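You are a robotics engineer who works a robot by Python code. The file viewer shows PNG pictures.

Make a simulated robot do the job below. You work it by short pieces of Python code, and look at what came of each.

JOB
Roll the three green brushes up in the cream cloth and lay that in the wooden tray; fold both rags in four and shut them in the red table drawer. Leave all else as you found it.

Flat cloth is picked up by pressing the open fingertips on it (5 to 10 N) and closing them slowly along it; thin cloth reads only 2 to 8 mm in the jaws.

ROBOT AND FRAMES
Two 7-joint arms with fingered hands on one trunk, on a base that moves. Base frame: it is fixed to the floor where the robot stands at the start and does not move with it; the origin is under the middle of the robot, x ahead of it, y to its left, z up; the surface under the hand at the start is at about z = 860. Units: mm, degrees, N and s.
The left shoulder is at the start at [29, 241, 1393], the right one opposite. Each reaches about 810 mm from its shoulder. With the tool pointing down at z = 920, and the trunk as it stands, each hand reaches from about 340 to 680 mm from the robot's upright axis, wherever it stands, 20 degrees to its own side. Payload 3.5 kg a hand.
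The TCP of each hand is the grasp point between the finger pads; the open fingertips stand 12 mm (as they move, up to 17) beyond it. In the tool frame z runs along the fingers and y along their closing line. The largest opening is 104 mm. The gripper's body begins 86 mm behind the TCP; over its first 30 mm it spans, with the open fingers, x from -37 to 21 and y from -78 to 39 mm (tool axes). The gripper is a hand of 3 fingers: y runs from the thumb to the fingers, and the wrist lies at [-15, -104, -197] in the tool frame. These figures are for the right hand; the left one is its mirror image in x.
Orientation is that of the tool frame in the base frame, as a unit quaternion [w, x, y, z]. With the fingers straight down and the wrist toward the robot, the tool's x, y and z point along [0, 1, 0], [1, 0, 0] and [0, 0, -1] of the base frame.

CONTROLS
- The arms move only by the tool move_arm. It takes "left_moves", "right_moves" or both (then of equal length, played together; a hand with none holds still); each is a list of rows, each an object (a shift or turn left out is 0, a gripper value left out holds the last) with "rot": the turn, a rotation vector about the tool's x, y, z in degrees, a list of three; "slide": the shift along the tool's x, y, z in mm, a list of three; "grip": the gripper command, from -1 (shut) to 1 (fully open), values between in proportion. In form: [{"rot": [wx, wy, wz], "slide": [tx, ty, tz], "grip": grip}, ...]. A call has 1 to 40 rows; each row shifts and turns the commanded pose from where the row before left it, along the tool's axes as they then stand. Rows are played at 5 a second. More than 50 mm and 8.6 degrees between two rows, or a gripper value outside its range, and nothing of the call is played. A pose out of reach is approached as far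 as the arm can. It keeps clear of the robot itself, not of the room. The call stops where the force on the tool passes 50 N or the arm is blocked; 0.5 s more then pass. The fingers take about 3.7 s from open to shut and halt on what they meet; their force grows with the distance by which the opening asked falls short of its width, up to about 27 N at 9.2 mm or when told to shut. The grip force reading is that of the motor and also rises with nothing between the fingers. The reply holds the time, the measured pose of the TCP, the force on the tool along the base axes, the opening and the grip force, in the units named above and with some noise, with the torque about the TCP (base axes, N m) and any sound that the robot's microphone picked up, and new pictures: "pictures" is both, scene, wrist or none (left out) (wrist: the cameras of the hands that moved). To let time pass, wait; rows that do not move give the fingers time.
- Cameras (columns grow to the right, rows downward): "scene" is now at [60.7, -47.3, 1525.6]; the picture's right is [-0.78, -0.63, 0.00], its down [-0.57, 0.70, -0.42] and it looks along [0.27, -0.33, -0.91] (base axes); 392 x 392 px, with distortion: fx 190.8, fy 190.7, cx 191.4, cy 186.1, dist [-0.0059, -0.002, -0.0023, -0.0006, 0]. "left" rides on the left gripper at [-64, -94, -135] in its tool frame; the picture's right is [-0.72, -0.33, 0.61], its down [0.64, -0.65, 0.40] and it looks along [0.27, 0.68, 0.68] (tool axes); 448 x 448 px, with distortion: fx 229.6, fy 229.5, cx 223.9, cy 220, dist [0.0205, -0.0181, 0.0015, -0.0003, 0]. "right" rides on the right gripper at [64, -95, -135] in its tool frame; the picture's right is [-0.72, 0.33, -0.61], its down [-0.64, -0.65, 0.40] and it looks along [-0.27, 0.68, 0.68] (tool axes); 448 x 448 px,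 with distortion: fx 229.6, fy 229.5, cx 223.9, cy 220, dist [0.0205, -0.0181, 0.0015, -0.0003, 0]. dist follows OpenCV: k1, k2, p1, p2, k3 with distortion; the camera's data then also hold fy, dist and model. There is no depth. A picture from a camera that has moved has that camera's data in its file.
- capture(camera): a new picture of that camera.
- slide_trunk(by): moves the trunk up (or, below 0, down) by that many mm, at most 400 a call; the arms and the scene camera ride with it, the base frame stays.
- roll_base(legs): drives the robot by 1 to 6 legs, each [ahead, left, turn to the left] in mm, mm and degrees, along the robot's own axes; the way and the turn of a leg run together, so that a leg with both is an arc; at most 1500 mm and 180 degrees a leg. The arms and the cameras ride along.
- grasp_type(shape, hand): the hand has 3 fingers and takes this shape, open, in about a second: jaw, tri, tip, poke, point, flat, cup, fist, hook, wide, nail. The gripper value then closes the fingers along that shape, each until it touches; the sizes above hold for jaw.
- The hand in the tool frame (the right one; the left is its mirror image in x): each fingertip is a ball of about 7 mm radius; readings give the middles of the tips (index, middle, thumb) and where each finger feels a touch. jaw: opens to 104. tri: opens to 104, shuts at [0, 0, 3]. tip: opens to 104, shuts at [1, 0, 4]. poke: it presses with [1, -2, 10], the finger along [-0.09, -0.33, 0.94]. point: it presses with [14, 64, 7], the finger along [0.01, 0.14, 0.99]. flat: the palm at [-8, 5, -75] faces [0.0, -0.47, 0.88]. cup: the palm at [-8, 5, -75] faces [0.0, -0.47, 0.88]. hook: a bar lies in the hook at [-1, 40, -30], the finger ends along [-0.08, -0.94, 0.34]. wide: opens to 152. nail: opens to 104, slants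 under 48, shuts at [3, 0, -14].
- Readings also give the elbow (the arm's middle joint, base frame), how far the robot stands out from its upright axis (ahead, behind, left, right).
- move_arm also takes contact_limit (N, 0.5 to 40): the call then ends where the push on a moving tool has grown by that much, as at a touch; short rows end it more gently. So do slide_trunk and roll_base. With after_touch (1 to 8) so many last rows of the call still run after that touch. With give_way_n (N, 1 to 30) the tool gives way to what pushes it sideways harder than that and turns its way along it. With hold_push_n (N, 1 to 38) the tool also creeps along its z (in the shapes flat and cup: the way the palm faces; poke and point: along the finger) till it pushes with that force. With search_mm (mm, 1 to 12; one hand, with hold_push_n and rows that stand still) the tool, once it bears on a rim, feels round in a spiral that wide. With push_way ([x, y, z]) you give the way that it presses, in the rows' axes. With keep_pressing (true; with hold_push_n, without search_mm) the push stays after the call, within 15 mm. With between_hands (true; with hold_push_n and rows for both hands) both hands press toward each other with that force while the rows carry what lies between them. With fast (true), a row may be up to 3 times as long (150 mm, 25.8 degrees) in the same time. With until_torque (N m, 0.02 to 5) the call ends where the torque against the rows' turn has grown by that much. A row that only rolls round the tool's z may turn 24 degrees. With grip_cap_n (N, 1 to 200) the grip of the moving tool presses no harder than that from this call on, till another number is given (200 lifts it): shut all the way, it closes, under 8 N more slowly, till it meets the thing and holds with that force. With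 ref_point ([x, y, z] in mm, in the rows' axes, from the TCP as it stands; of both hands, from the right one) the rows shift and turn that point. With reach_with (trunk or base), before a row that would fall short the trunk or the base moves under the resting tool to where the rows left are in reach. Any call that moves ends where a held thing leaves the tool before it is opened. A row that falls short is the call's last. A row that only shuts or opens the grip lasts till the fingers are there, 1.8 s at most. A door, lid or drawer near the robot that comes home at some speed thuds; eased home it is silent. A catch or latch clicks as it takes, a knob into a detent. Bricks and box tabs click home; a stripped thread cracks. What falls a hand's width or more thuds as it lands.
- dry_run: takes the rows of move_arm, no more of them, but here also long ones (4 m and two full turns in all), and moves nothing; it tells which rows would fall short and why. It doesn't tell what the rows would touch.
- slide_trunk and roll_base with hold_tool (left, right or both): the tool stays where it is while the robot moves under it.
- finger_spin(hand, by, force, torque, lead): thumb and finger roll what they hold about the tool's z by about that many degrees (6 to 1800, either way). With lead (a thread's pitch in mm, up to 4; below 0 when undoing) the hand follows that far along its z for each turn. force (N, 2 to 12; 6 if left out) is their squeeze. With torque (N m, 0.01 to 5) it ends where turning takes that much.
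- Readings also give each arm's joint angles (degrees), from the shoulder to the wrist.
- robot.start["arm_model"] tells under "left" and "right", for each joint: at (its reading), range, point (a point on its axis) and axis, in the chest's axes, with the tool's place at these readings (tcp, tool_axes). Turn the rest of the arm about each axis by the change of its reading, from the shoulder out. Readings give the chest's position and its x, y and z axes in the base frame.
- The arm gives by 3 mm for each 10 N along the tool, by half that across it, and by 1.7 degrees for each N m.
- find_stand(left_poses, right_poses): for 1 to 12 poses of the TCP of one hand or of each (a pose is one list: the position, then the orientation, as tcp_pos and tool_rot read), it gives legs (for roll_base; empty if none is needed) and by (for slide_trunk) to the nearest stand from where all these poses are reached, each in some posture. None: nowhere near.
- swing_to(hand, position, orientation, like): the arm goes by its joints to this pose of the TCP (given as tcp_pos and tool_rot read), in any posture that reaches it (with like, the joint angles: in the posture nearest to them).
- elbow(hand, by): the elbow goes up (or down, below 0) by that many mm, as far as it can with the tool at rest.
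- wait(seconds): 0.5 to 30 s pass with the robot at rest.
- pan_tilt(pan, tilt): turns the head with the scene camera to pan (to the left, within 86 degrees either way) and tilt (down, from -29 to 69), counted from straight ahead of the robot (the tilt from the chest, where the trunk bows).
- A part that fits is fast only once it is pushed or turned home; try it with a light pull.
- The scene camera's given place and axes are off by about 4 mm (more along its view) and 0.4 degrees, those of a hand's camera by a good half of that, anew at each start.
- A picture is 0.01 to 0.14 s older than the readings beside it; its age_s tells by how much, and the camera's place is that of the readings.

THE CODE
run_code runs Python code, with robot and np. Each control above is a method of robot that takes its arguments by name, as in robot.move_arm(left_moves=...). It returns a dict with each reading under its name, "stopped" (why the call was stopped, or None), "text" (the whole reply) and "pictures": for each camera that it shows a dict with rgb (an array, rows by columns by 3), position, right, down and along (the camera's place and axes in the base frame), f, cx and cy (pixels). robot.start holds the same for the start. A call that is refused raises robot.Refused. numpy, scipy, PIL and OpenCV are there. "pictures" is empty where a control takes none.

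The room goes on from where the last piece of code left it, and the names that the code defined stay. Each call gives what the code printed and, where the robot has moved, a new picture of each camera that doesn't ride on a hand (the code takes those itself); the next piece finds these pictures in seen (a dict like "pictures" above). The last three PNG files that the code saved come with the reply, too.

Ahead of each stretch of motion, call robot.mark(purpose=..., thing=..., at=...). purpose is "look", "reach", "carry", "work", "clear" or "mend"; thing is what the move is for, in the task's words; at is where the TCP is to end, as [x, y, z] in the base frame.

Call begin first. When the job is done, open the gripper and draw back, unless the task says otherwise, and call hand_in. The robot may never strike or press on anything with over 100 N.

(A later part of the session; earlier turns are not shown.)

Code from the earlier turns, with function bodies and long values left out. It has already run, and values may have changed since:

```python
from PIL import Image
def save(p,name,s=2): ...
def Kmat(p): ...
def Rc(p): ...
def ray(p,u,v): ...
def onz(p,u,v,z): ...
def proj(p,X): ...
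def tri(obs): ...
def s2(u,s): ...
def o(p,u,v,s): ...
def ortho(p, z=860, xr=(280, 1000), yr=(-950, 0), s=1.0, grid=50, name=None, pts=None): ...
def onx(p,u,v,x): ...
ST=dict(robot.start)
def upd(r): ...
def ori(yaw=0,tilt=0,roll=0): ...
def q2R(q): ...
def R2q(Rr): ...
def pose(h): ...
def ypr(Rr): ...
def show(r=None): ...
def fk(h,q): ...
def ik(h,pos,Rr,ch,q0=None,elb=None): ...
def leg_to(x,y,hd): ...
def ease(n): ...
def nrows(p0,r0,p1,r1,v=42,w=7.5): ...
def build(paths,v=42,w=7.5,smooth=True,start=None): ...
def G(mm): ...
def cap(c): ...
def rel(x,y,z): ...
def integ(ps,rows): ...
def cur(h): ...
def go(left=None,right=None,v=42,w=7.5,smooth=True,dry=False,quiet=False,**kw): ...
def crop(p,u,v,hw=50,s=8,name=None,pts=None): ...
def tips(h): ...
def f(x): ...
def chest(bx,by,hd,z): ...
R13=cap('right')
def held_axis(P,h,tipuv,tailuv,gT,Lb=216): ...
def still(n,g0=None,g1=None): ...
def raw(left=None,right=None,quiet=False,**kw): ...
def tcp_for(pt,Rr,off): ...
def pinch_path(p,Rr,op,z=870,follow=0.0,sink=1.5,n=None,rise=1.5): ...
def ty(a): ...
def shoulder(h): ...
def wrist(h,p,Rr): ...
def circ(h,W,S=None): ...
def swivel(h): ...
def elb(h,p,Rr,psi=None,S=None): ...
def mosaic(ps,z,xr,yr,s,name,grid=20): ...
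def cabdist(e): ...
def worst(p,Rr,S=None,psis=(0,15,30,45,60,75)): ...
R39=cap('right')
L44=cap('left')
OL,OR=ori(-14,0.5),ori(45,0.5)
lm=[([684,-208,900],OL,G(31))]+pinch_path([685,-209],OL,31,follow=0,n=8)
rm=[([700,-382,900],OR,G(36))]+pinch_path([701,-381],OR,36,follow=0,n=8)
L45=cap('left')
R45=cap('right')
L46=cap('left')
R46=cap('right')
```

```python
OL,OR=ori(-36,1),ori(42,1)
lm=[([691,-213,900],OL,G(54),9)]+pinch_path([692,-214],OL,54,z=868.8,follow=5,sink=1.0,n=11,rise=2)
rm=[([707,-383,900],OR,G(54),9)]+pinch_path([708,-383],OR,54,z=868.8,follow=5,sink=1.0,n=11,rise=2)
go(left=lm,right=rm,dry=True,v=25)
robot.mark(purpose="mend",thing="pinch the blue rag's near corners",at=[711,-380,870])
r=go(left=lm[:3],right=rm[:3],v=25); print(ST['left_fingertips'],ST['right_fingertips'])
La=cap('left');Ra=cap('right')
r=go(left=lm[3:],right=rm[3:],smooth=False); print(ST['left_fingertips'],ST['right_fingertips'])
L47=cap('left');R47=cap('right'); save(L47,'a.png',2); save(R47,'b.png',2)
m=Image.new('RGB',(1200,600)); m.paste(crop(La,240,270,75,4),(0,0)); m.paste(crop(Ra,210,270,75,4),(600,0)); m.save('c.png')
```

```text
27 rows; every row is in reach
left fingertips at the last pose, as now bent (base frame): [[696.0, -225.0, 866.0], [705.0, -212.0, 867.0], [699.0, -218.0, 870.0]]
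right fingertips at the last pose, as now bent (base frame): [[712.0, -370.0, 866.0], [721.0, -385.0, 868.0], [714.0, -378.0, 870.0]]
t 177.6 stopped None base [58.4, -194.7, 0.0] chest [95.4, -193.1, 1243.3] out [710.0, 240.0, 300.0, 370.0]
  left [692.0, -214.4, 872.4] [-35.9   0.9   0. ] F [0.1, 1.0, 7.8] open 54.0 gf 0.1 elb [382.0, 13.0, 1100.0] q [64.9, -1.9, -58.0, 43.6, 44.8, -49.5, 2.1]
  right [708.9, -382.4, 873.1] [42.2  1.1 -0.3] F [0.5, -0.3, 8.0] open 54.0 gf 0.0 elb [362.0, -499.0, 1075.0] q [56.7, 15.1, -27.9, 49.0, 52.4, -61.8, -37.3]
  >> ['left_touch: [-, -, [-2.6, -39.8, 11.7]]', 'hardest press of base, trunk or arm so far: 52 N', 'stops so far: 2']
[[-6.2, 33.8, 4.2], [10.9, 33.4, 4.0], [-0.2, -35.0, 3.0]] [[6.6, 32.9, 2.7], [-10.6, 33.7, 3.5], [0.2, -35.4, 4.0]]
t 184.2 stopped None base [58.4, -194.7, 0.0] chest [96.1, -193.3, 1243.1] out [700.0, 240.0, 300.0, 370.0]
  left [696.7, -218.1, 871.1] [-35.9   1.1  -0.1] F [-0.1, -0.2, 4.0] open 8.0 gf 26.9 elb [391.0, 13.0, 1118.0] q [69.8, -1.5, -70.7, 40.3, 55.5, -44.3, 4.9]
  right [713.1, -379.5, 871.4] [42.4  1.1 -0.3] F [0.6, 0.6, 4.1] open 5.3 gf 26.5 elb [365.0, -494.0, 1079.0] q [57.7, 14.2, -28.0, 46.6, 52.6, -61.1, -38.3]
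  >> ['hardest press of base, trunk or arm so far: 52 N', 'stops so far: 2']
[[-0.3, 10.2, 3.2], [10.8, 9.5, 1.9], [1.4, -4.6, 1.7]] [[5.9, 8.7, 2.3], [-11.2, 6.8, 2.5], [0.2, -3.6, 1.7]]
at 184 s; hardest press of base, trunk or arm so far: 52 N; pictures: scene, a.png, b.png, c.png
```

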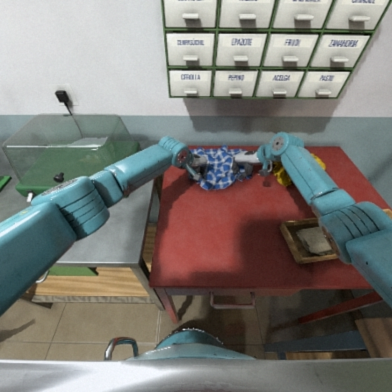

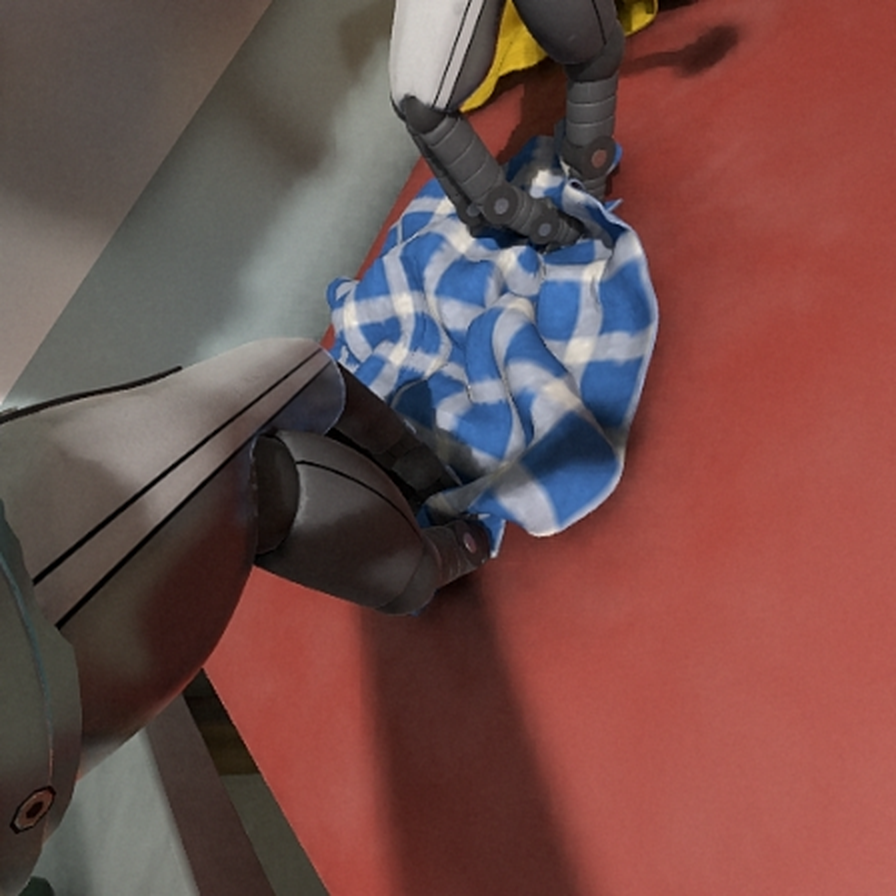

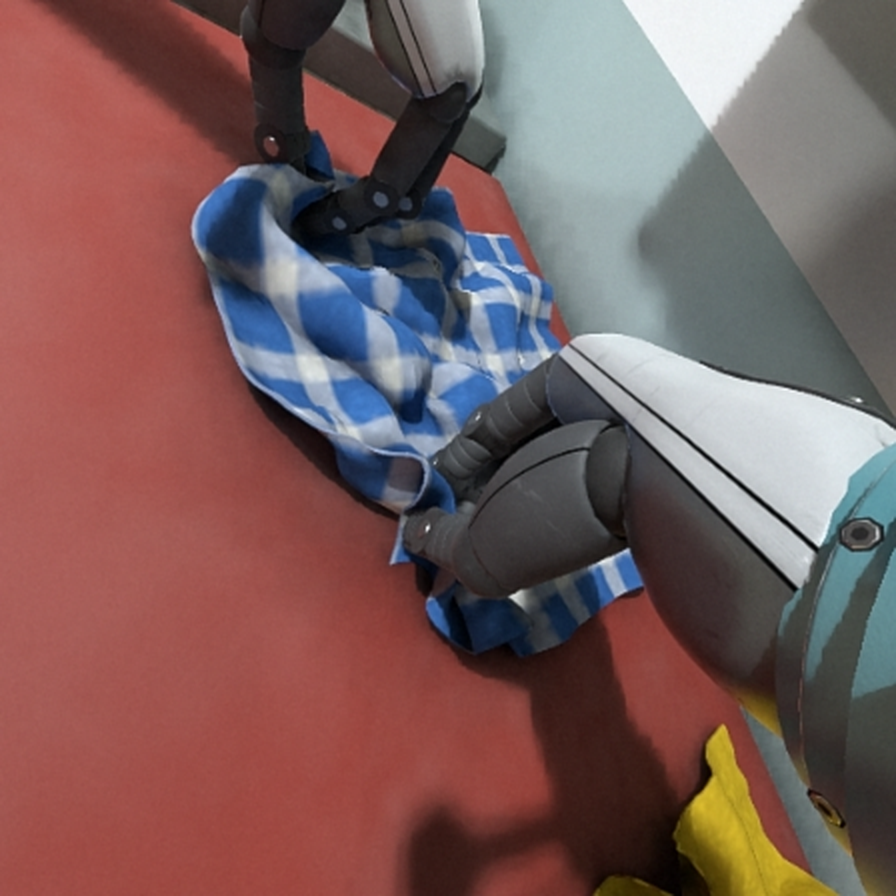

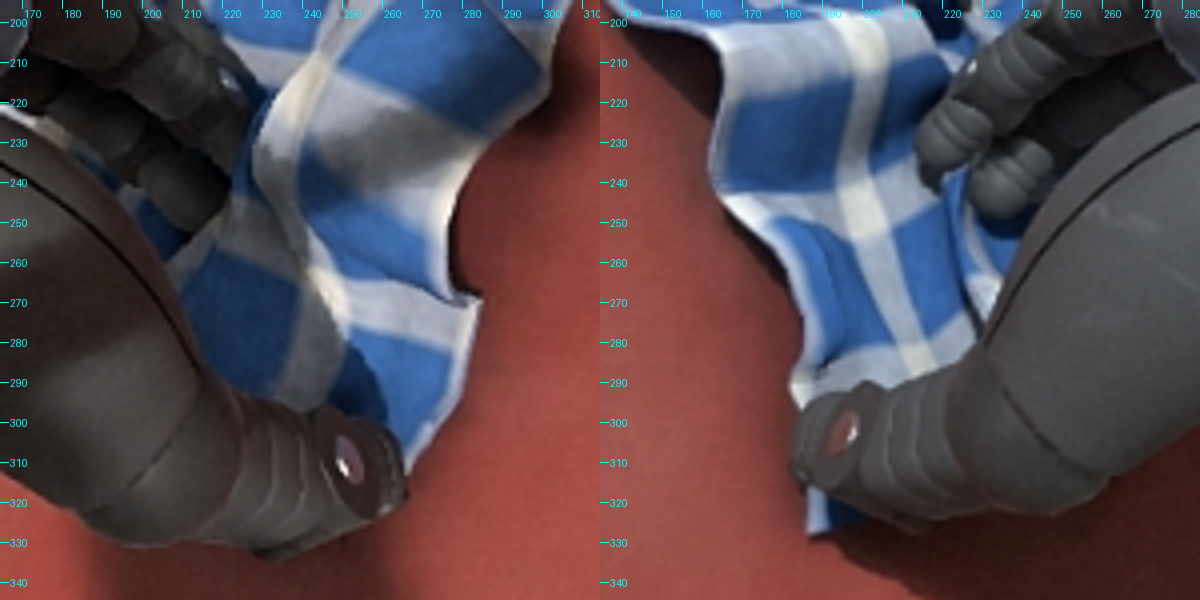

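```python
robot.mark(purpose="work",thing="lift and spread the blue rag",at=[590,-365,1160])
lm=[([692,-212,900],ori(-36,2),-1),([665,-190,965],ori(-36,8),-1),([615,-168,1070],ori(-36,17),-1),([590,-160,1160],ori(-36,25),-1)]
rm=[([706,-380,900],ori(42,2),-1),([672,-374,965],ori(40,8),-1),([615,-368,1070],ori(38,17),-1),([590,-365,1160],ori(36,25),-1)]
print([worst(w[0],w[1]) for w in rm]); go(left=lm,right=rm,dry=True,v=30)
r=go(left=lm,right=rm,v=30)
L48=cap('left');R48=cap('right'); save(L48,'a.png',2); save(R48,'b.png',2); S20=cap('scene'); crop(S20,220,150,100,4,'c.png')
```

```text
[300, 239, 174, 148]
13 rows; every row is in reach
left fingertips at the last pose, as now bent (base frame): [[598.0, -168.0, 1161.0], [604.0, -157.0, 1162.0], [589.0, -158.0, 1157.0]]
right fingertips at the last pose, as now bent (base frame): [[594.0, -355.0, 1160.0], [603.0, -369.0, 1161.0], [588.0, -366.0, 1157.0]]
t 187.4 stopped None base [58.4, -194.7, 0.0] chest [96.7, -193.2, 1243.0] out [570.0, 240.0, 460.0, 460.0]
  left [590.4, -160.7, 1160.1] [-35.9  24.8  -0.1] F [0.1, -0.7, 0.0] open 7.8 gf 27.2 elb [373.0, 198.0, 1181.0] q [79.3, 34.4, -59.5, 116.3, 46.8, -66.1, 41.3]
  right [590.6, -364.1, 1159.6] [36.3 24.8 -0.1] F [0.1, 1.9, -0.4] open 0.9 gf 26.7 elb [320.0, -582.0, 1072.0] q [49.9, 30.7, -12.1, 118.4, 55.1, -84.2, 5.0]
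  >> ['hardest press of base, trunk or arm so far: 52 N', 'stops so far: 2']
at 189 s; hardest press of base, trunk or arm so far: 52 N; pictures: scene, a.png, b.png, c.png
```

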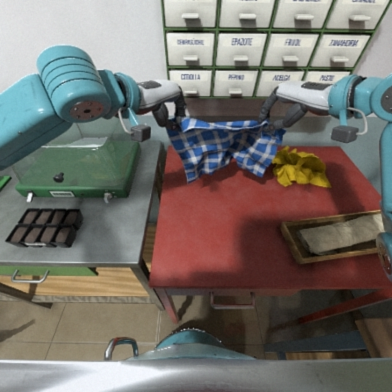

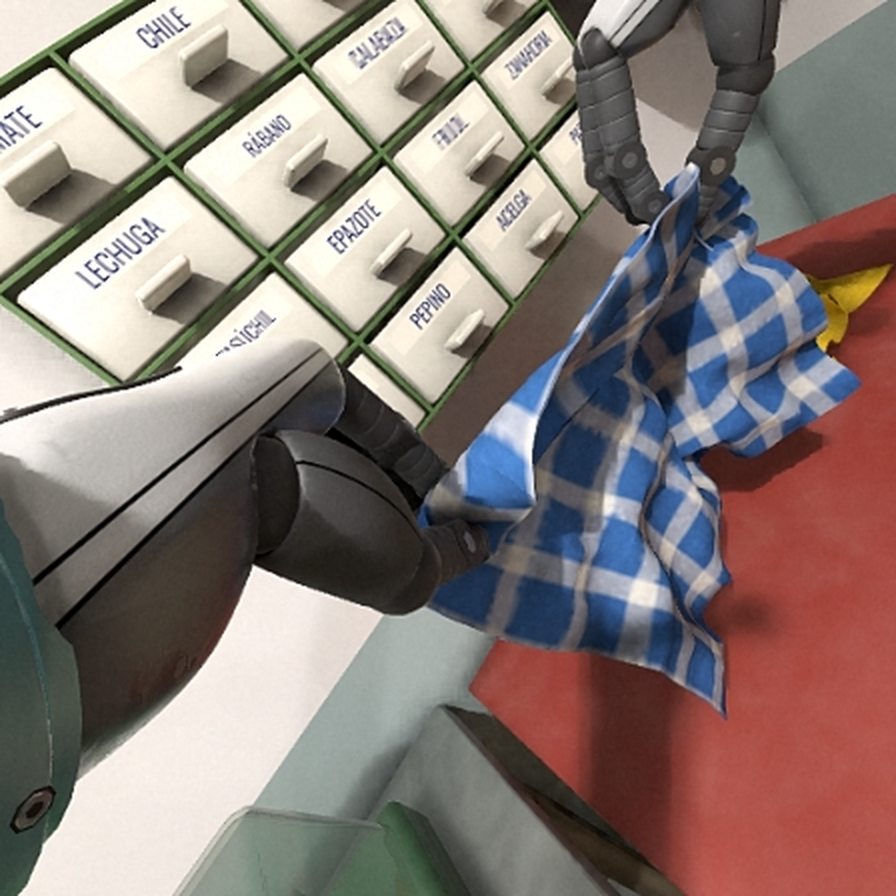

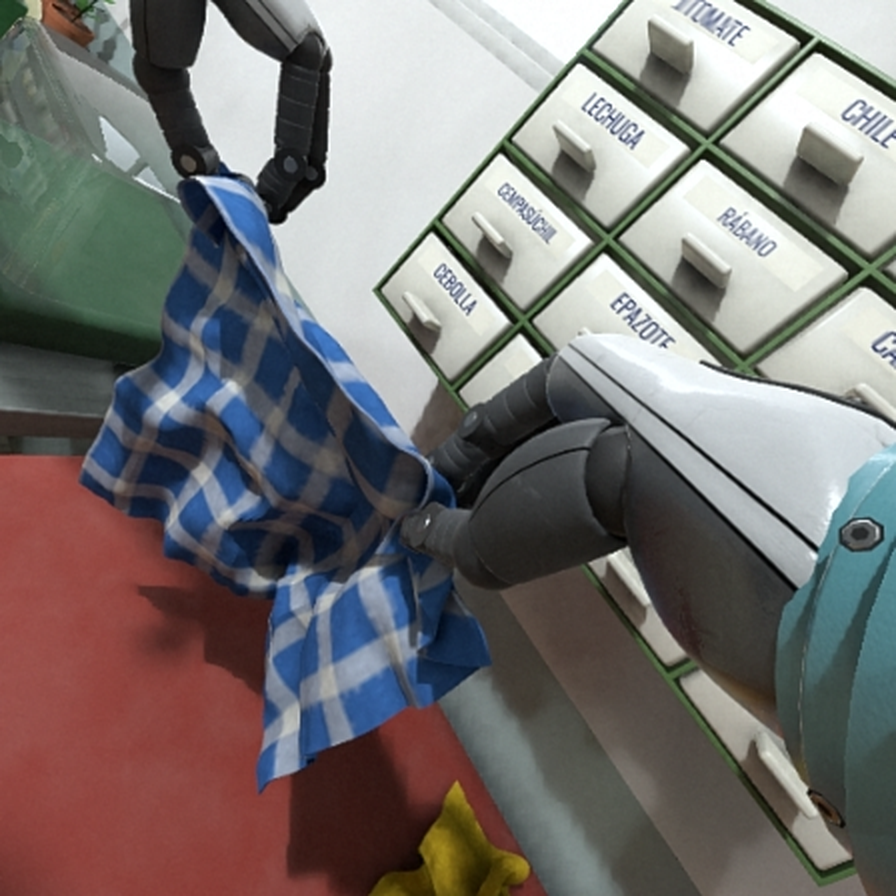

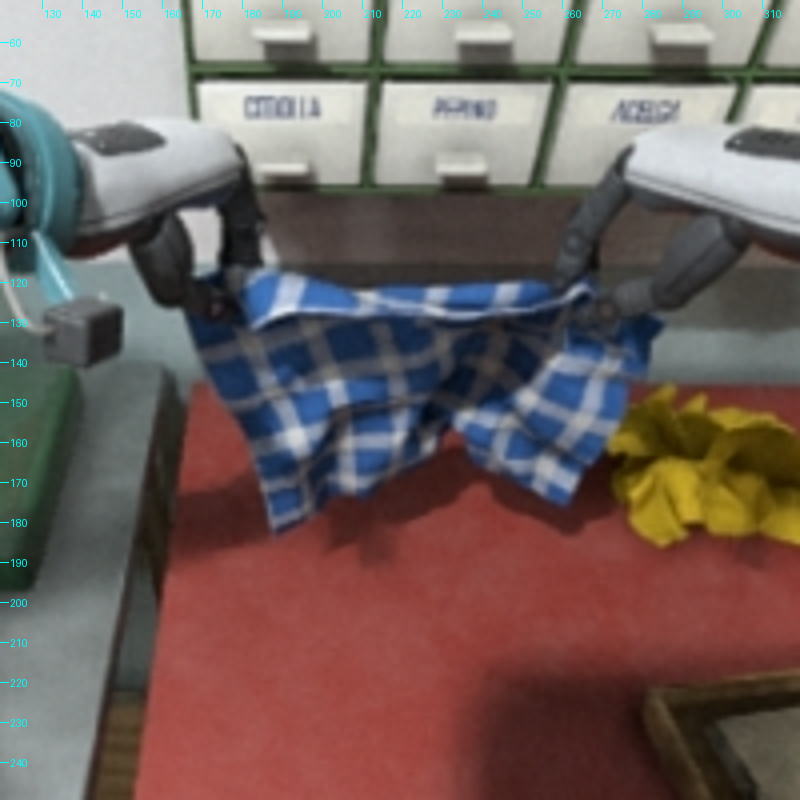

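```python
print(tri([o(L48,725,716,2),o(R48,80,481,2),(S20,187.5,182.5)]),tri([o(L48,861,383,2),o(R48,259,792,2),(S20,260.5,175.5)]))
print('mid',tri([o(L48,697,458,2),(S20,232,157)]))
for P,t in (([560,-363,1085],20),([480,-363,990],12),([400,-363,910],5),([372,-363,890],0)):
    print(worst(P,ori(36,t)),elb('right',P,ori(36,t),40))
```

```text
(array([ 604.5, -180.1,  952.9]), [2.5, 3.2, 4.5]) (array([ 593.4, -400.9,  992.8]), [15.0, 10.0, 6.3])
mid (array([ 643.8, -313.6, 1020.9]), [6.6, 6.6])
133 (array([ 273., -610., 1051.]), 321)
99 (array([ 193., -608., 1005.]), 270)
78 (array([ 104., -603.,  990.]), 242)
81 (array([  92., -604.,  992.]), 237)
at 189 s; hardest press of base, trunk or arm so far: 52 N; pictures: none, as the robot has not moved
```

```python
robot.mark(purpose="work",thing="lay the blue rag out flat",at=[378,-361,882])
path=[(622,1075,24),(560,1005,20),(470,925,14),(410,892,10),(378,882,8)]
lm=[([x,-158,z],ori(-36,t),-1) for x,z,t in path]; rm=[([x,-359,z],ori(36,t),-1) for x,z,t in path]
print([worst(w[0],w[1]) for w in rm]); go(left=lm,right=rm,dry=True,v=32)
r=go(left=lm,right=rm,v=32)
L49=cap('left');R49=cap('right'); save(L49,'a.png',2); save(R49,'b.png',2); S21=cap('scene'); ortho(S21,z=865,xr=(320,680),yr=(-480,-60),s=2.2,grid=20,name='c.png')
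```

```text
[166, 129, 90, 79, 78]
16 rows; every row is in reach
left fingertips at the last pose, as now bent (base frame): [[388.0, -165.0, 879.0], [393.0, -154.0, 880.0], [377.0, -155.0, 880.0]]
right fingertips at the last pose, as now bent (base frame): [[381.0, -347.0, 879.0], [389.0, -363.0, 879.0], [375.0, -358.0, 880.0]]
t 192.4 stopped None base [58.4, -194.7, 0.0] chest [96.7, -193.3, 1243.6] out [370.0, 240.0, 470.0, 480.0]
  left [378.7, -157.6, 881.3] [-36.1   8.3   0.2] F [0.2, -1.2, -0.1] open 7.6 gf 27.1 elb [259.0, 209.0, 1029.0] q [38.5, 37.7, -80.3, 136.3, 2.8, -73.8, 54.8]
  right [378.8, -357.9, 882.1] [35.8  8.4  0. ] F [0.4, 1.9, -0.2] open 0.8 gf 27.0 elb [58.0, -605.0, 999.0] q [-14.3, 35.9, -14.3, 142.1, 26.4, -62.9, 2.5]
  >> ['hardest press of base, trunk or arm so far: 52 N', 'stops so far: 2']
at 193 s; hardest press of base, trunk or arm so far: 52 N; pictures: scene, a.png, b.png, c.png
```

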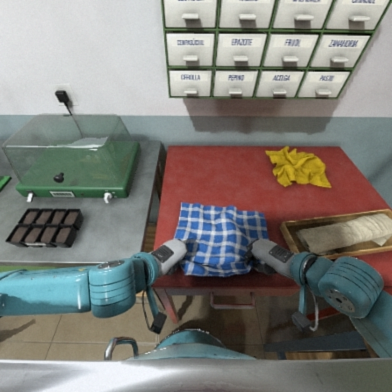

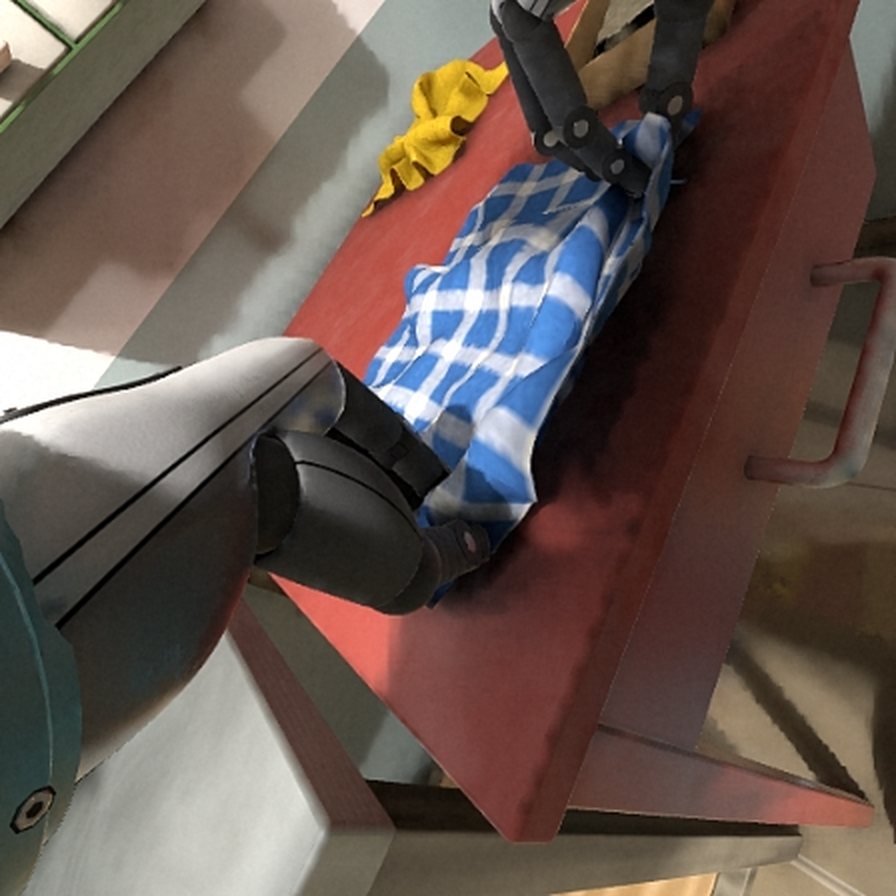

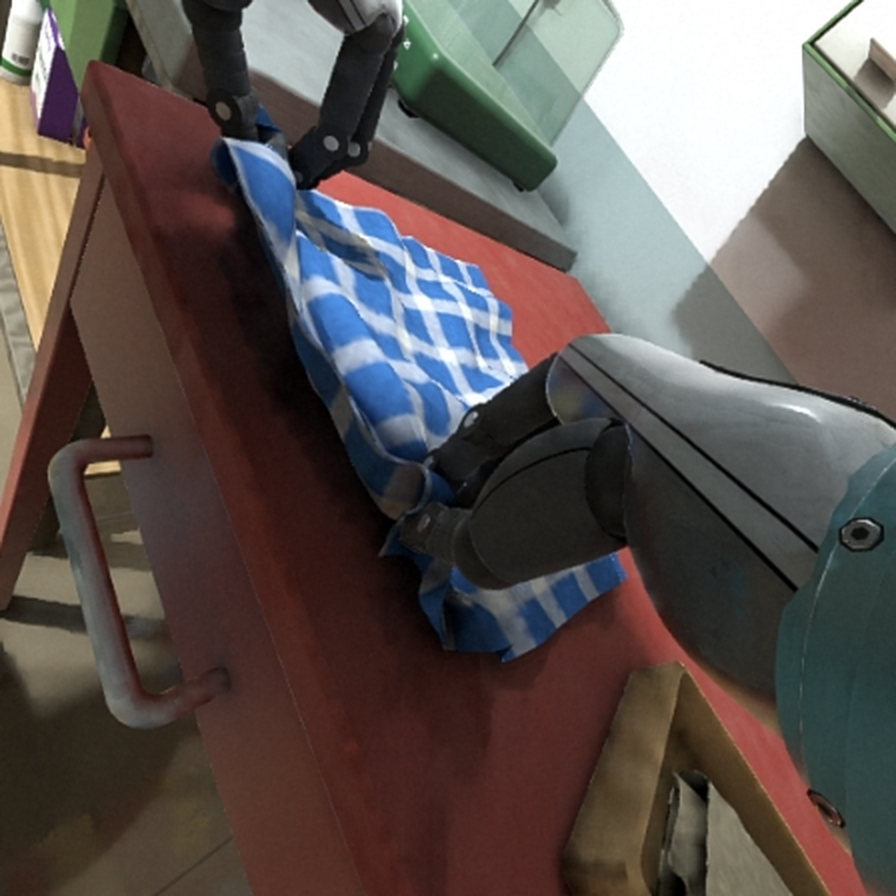

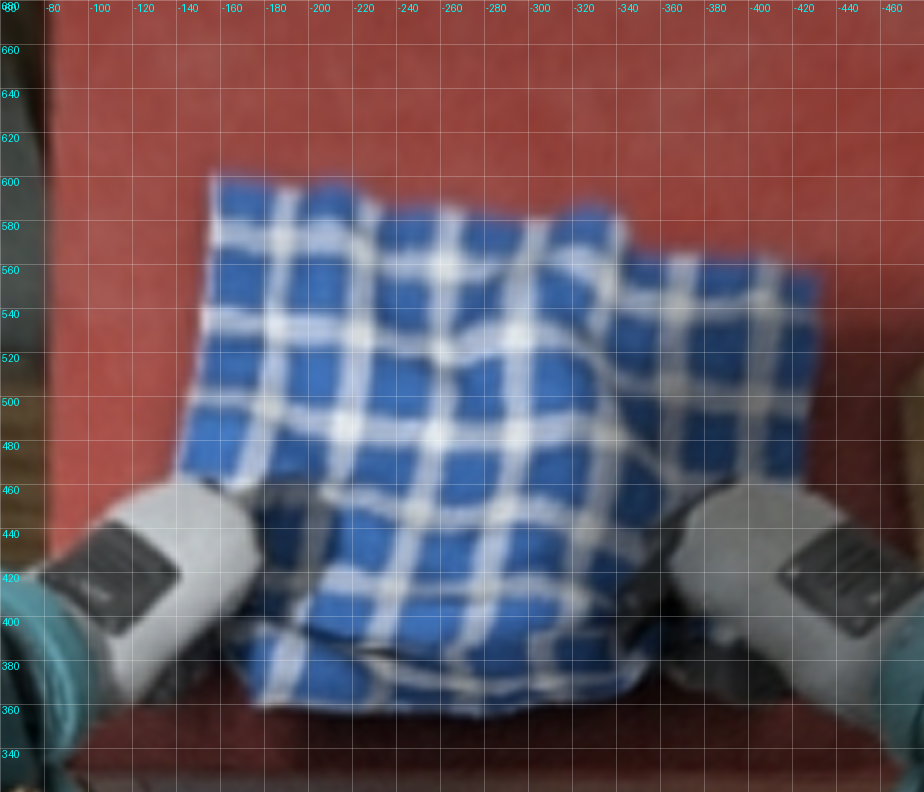

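```python
A,B=ori(-40,1),ori(40,1)
def back(p,Rr,d,z): y=Rr.apply([0,1,0]); return [p[0]-y[0]*d,p[1]-y[1]*d,z]
pl,pr=[382,-158],[382,-358]
lm=[(back(pl,A,0,872),A,-1,3),(back(pl,A,12,872),A,G(64),12),(back(pl,A,12,890),A,G(64),2),([420,-120,940],ori(-45,3),G(54))]
rm=[(back(pr,B,0,872),B,-1,3),(back(pr,B,12,872),B,G(64),12),(back(pr,B,12,890),B,G(64),2),([430,-400,940],ori(45,3),G(54))]
print([worst(w[0],w[1]) for w in rm])
robot.mark(purpose="work",thing="smooth the blue rag's corners",at=[373,-366,872])
r=go(left=lm,right=rm,v=25)
L50=cap('left');R50=cap('right'); save(L50,'a.png',2); save(R50,'b.png',2); S22=cap('scene'); ortho(S22,z=865,xr=(280,640),yr=(-480,-60),s=2.2,grid=20,name='c.png')
```

```text
[85, 79, 76, 69]
t 198.4 stopped None base [58.4, -194.7, 0.0] chest [96.8, -193.4, 1243.5] out [430.0, 240.0, 500.0, 520.0]
  left [421.0, -120.2, 940.1] [-45.1   2.9   0.1] F [-0.6, 0.4, -0.5] open 53.4 gf 0.1 elb [294.0, 243.0, 1094.0] q [53.9, 45.4, -72.0, 136.4, 35.4, -69.4, 40.6]
  right [430.3, -400.7, 939.1] [44.9  2.6  0.2] F [0.0, 0.1, 0.0] open 53.0 gf 0.1 elb [150.0, -640.0, 1022.0] q [7.0, 44.0, -9.1, 135.4, 53.9, -77.3, -4.4]
  >> ['hardest press of base, trunk or arm so far: 52 N', 'stops so far: 2']
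at 198 s; hardest press of base, trunk or arm so far: 52 N; pictures: scene, a.png, b.png, c.png
```

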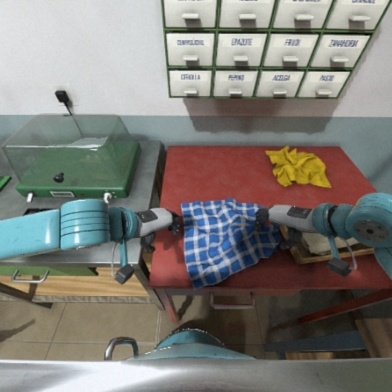

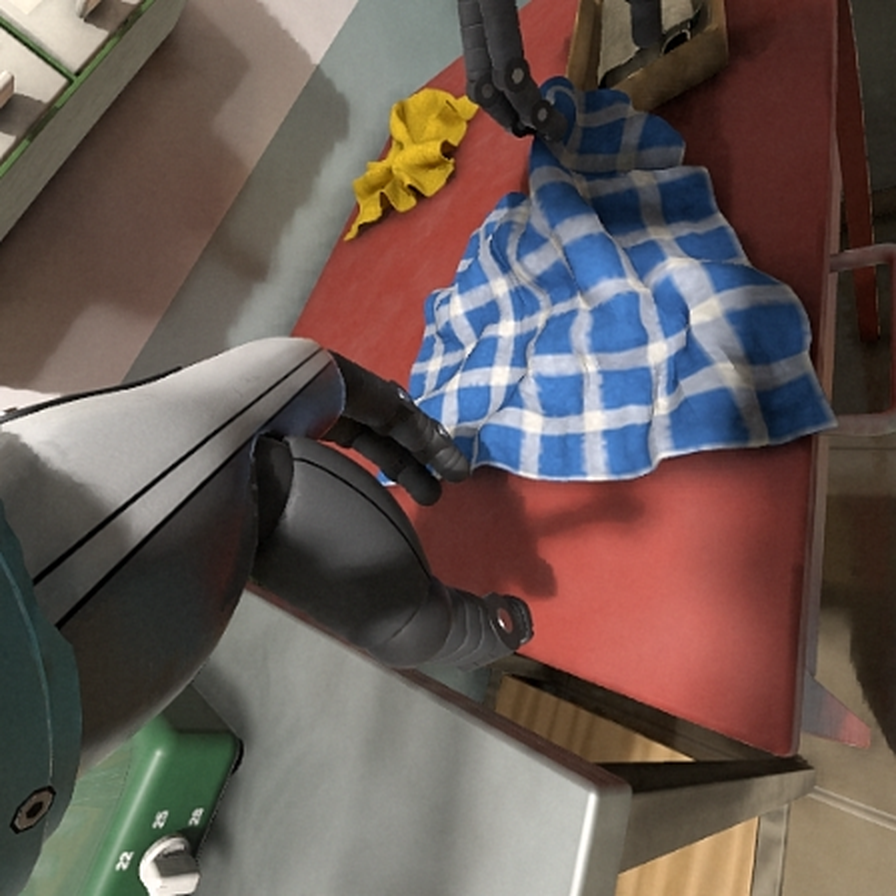

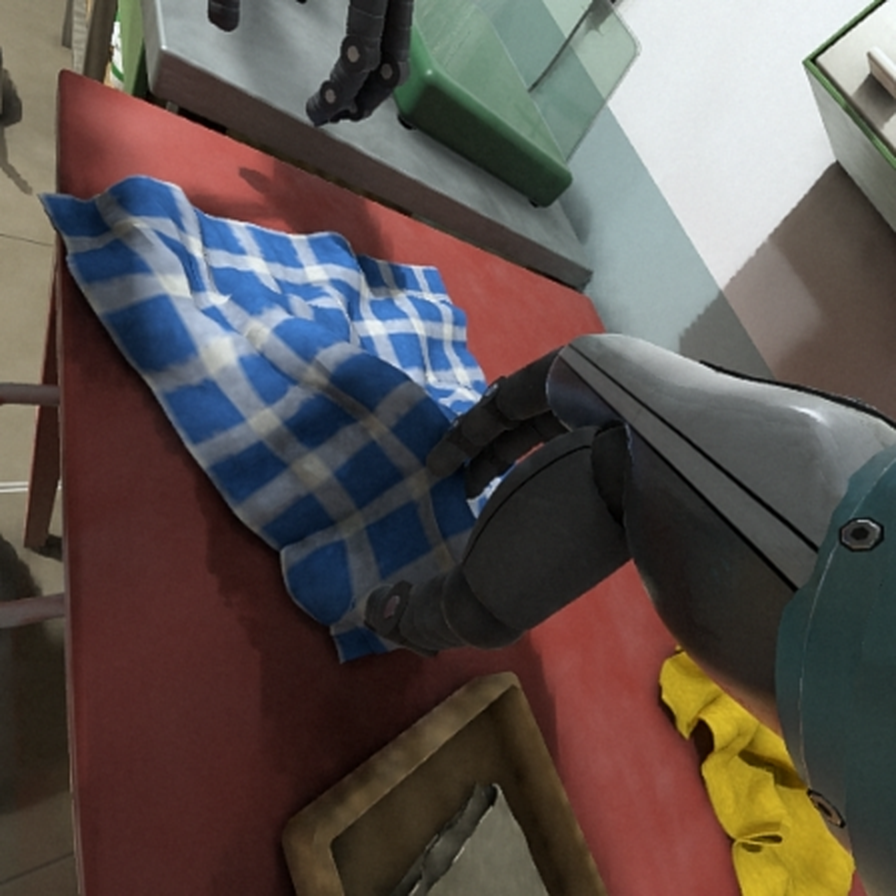

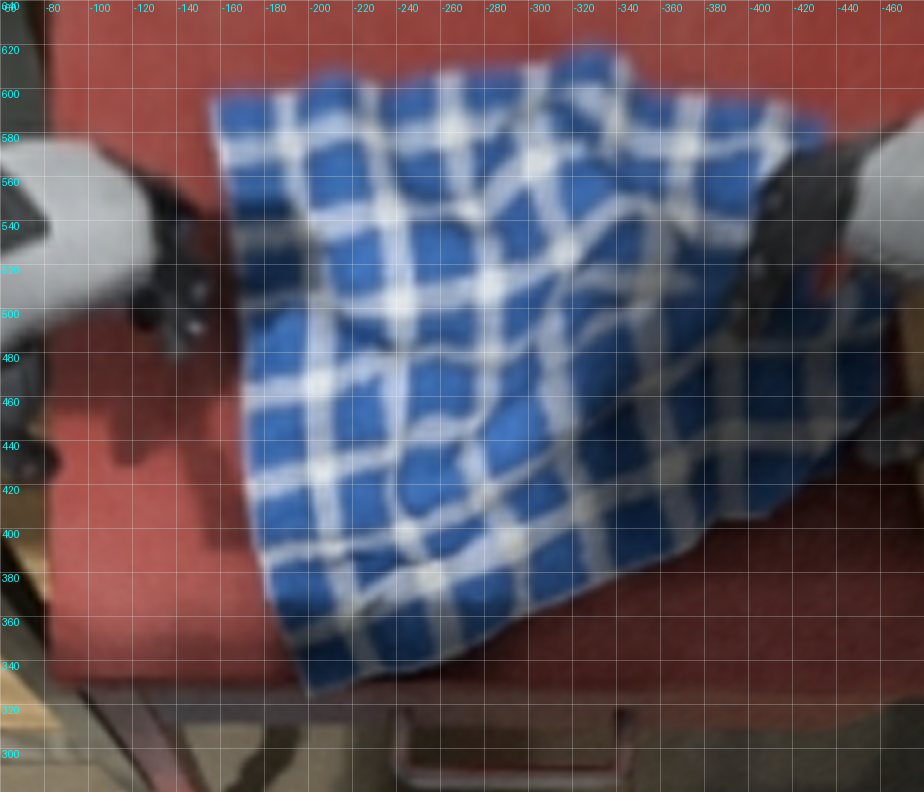

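```python
print(ST['right_fingertips'],tips('right').round())
crop(L50,280,60,50,9,'a.png',pts=tips('right')); crop(R50,225,235,55,8,'b.png',pts=tips('right'))
```

```text
[[6.4, 34.5, 4.0], [-10.7, 33.8, 3.3], [-0.5, -35.6, 2.4]] [[ 450. -372.  937.]
 [ 462. -384.  937.]
 [ 406. -426.  935.]]
at 198 s; hardest press of base, trunk or arm so far: 52 N; pictures: a.png, b.png
```

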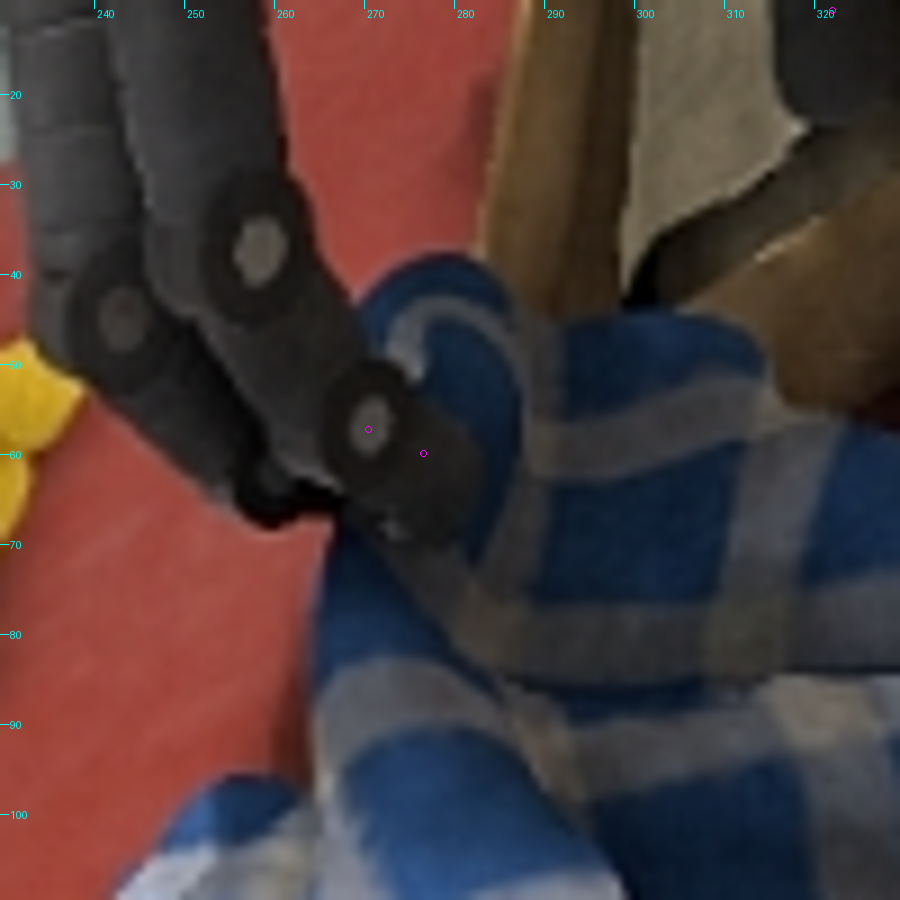

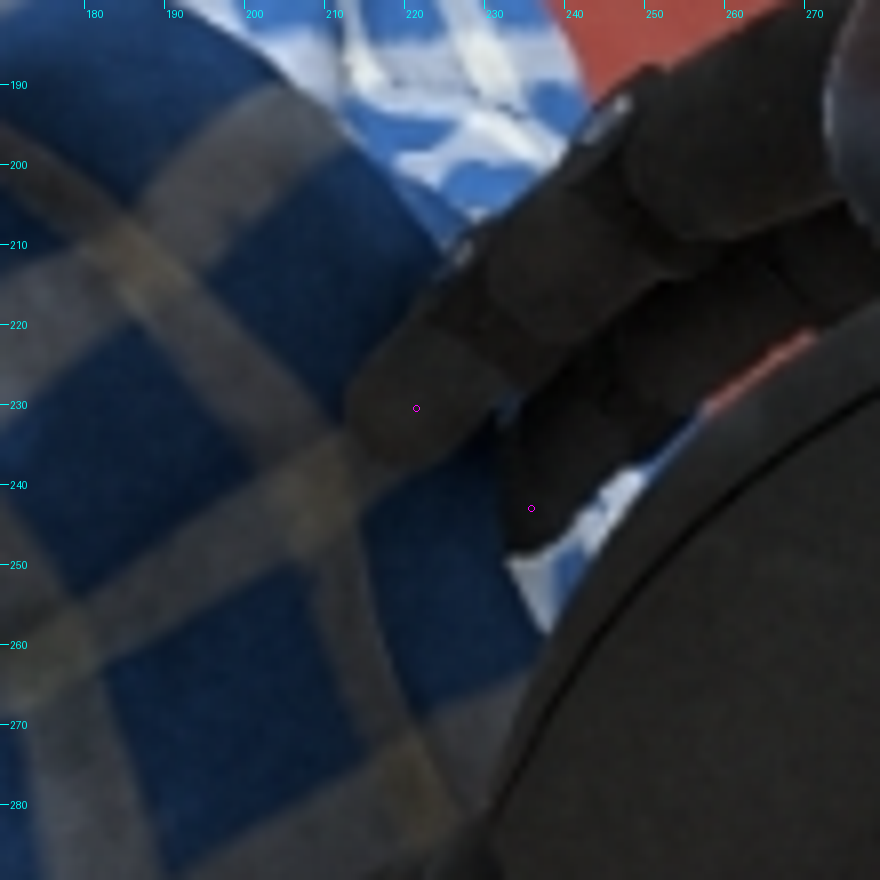

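```python
robot.mark(purpose="mend",thing="free the blue rag from the fingers",at=[358,-400,892])
B=ori(35,3); print(worst([358,-398,892],B),elb('right',[358,-398,892],B))
r=go(right=[([385,-400,915],ori(40,3),G(54)),([358,-398,892],B,G(54))],v=20)
r=upd(robot.grasp_type(shape='tip',hand='right')); print(ST['right_fingertips'])
L51=cap('left');R51=cap('right'); save(L51,'a.png',2); save(R51,'b.png',2); S23=cap('scene'); ortho(S23,z=865,xr=(280,640),yr=(-480,-60),s=2.2,grid=20,name='c.png')
```

```text
73 (array([  43., -623., 1016.]), 226)
t 199.8 stopped None base [58.4, -194.7, 0.0] chest [96.8, -193.3, 1243.5] out [420.0, 240.0, 500.0, 520.0]
  left [420.9, -120.0, 939.9] [-45.    2.9   0. ] F [-0.7, 0.4, -0.7] open 53.4 gf 0.1 elb [294.0, 243.0, 1094.0] q [53.8, 45.4, -72.0, 136.4, 35.3, -69.4, 40.7]
  right [378.7, -399.3, 908.7] [39.   3.1 -0.1] F [0.3, 0.2, 0.1] open 53.0 gf 0.1 elb [80.0, -638.0, 1021.0] q [-11.3, 43.1, -5.3, 143.9, 41.6, -70.8, 0.3]
  >> ['right hand out of reach, approached as far as the arm can: row 5 (row 5: joint 4 at its end (1 is at the shoulder); short by 6.0 mm and 1.0 degrees)', 'hardest press of base, trunk or arm so far: 52 N', 'stops so far: 2']
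[[-0.1, 57.7, 1.7], [-9.5, -3.8, -45.3], [0.1, -59.0, 2.3]]
at 202 s; hardest press of base, trunk or arm so far: 52 N; pictures: scene, a.png, b.png, c.png
```

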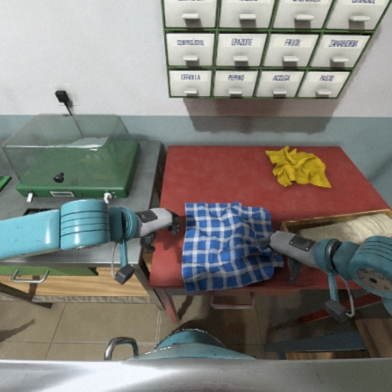

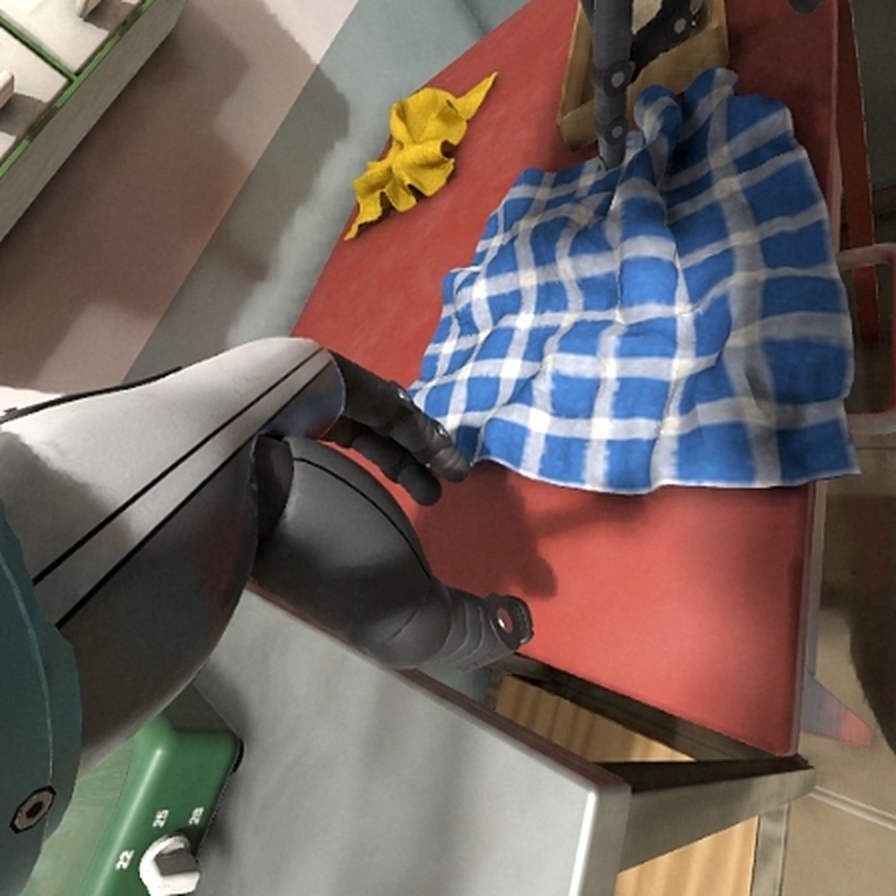

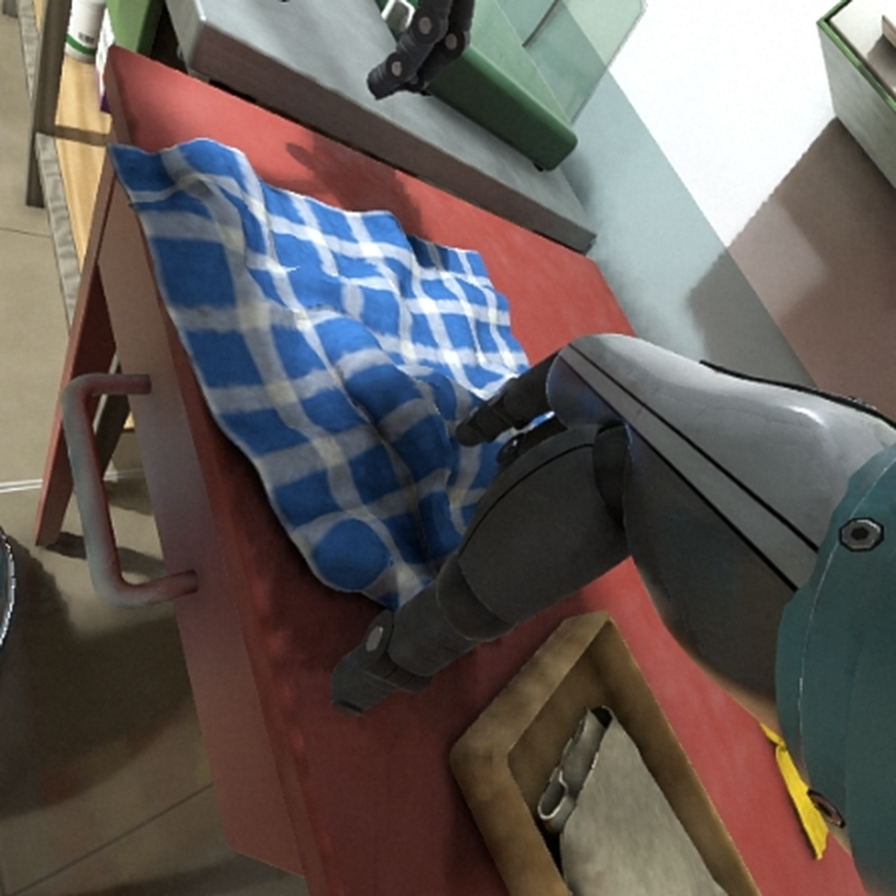

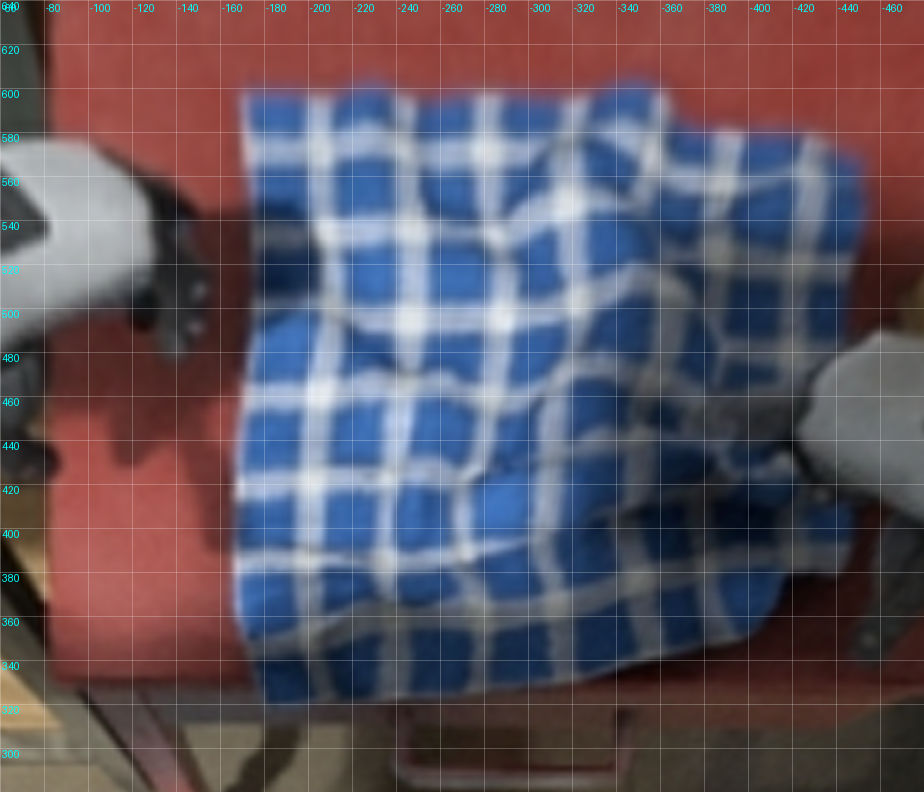

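```python
robot.mark(purpose="reach",thing="far right corner of the blue rag",at=[548,-428,895])
B=ori(-6,1)
r=go(right=[([400,-402,935],ori(32,3),None),([470,-415,935],ori(12,2),None)],quiet=True)
r=upd(robot.grasp_type(shape='jaw',hand='right'))
r=go(right=[([535,-425,915],B,G(58),6),([546,-428,900],B,G(58),3)])
R52=cap('right'); S24=cap('scene'); L52=cap('left')
ortho(R52,z=863,xr=(440,640),yr=(-500,-240),s=3.2,grid=20,name='a.png',pts=tips('right'))
ortho(L52,z=863,xr=(300,640),yr=(-500,-140),s=2.4,grid=20,name='b.png'); save(L52,'c.png',2)
```

```text
>> ['right hand out of reach, approached as far as the arm can: row 1 (row 1: joint 4 at its end (1 is at the shoulder); short by 22.0 mm and 5.0 degrees)', 'hardest press of base, trunk or arm so far: 52 N', 'stops so far: 2']
t 205.8 stopped None base [58.4, -194.7, 0.0] chest [96.6, -193.3, 1243.5] out [550.0, 240.0, 500.0, 410.0]
  left [420.7, -120.1, 940.0] [-45.    2.9   0. ] F [-0.5, 0.7, -0.5] open 53.4 gf 0.0 elb [294.0, 243.0, 1094.0] q [53.8, 45.4, -72.0, 136.4, 35.3, -69.4, 40.7]
  right [546.0, -428.3, 899.1] [-5.9  0.7  0.3] F [-0.1, 0.2, 0.1] open 57.2 gf 0.1 elb [209.0, -536.0, 972.0] q [19.0, 21.4, -15.8, 116.8, 8.9, -88.5, 28.1]
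  >> ['hardest press of base, trunk or arm so far: 52 N', 'stops so far: 2']
at 206 s; hardest press of base, trunk or arm so far: 52 N; pictures: scene, a.png, b.png, c.png
```

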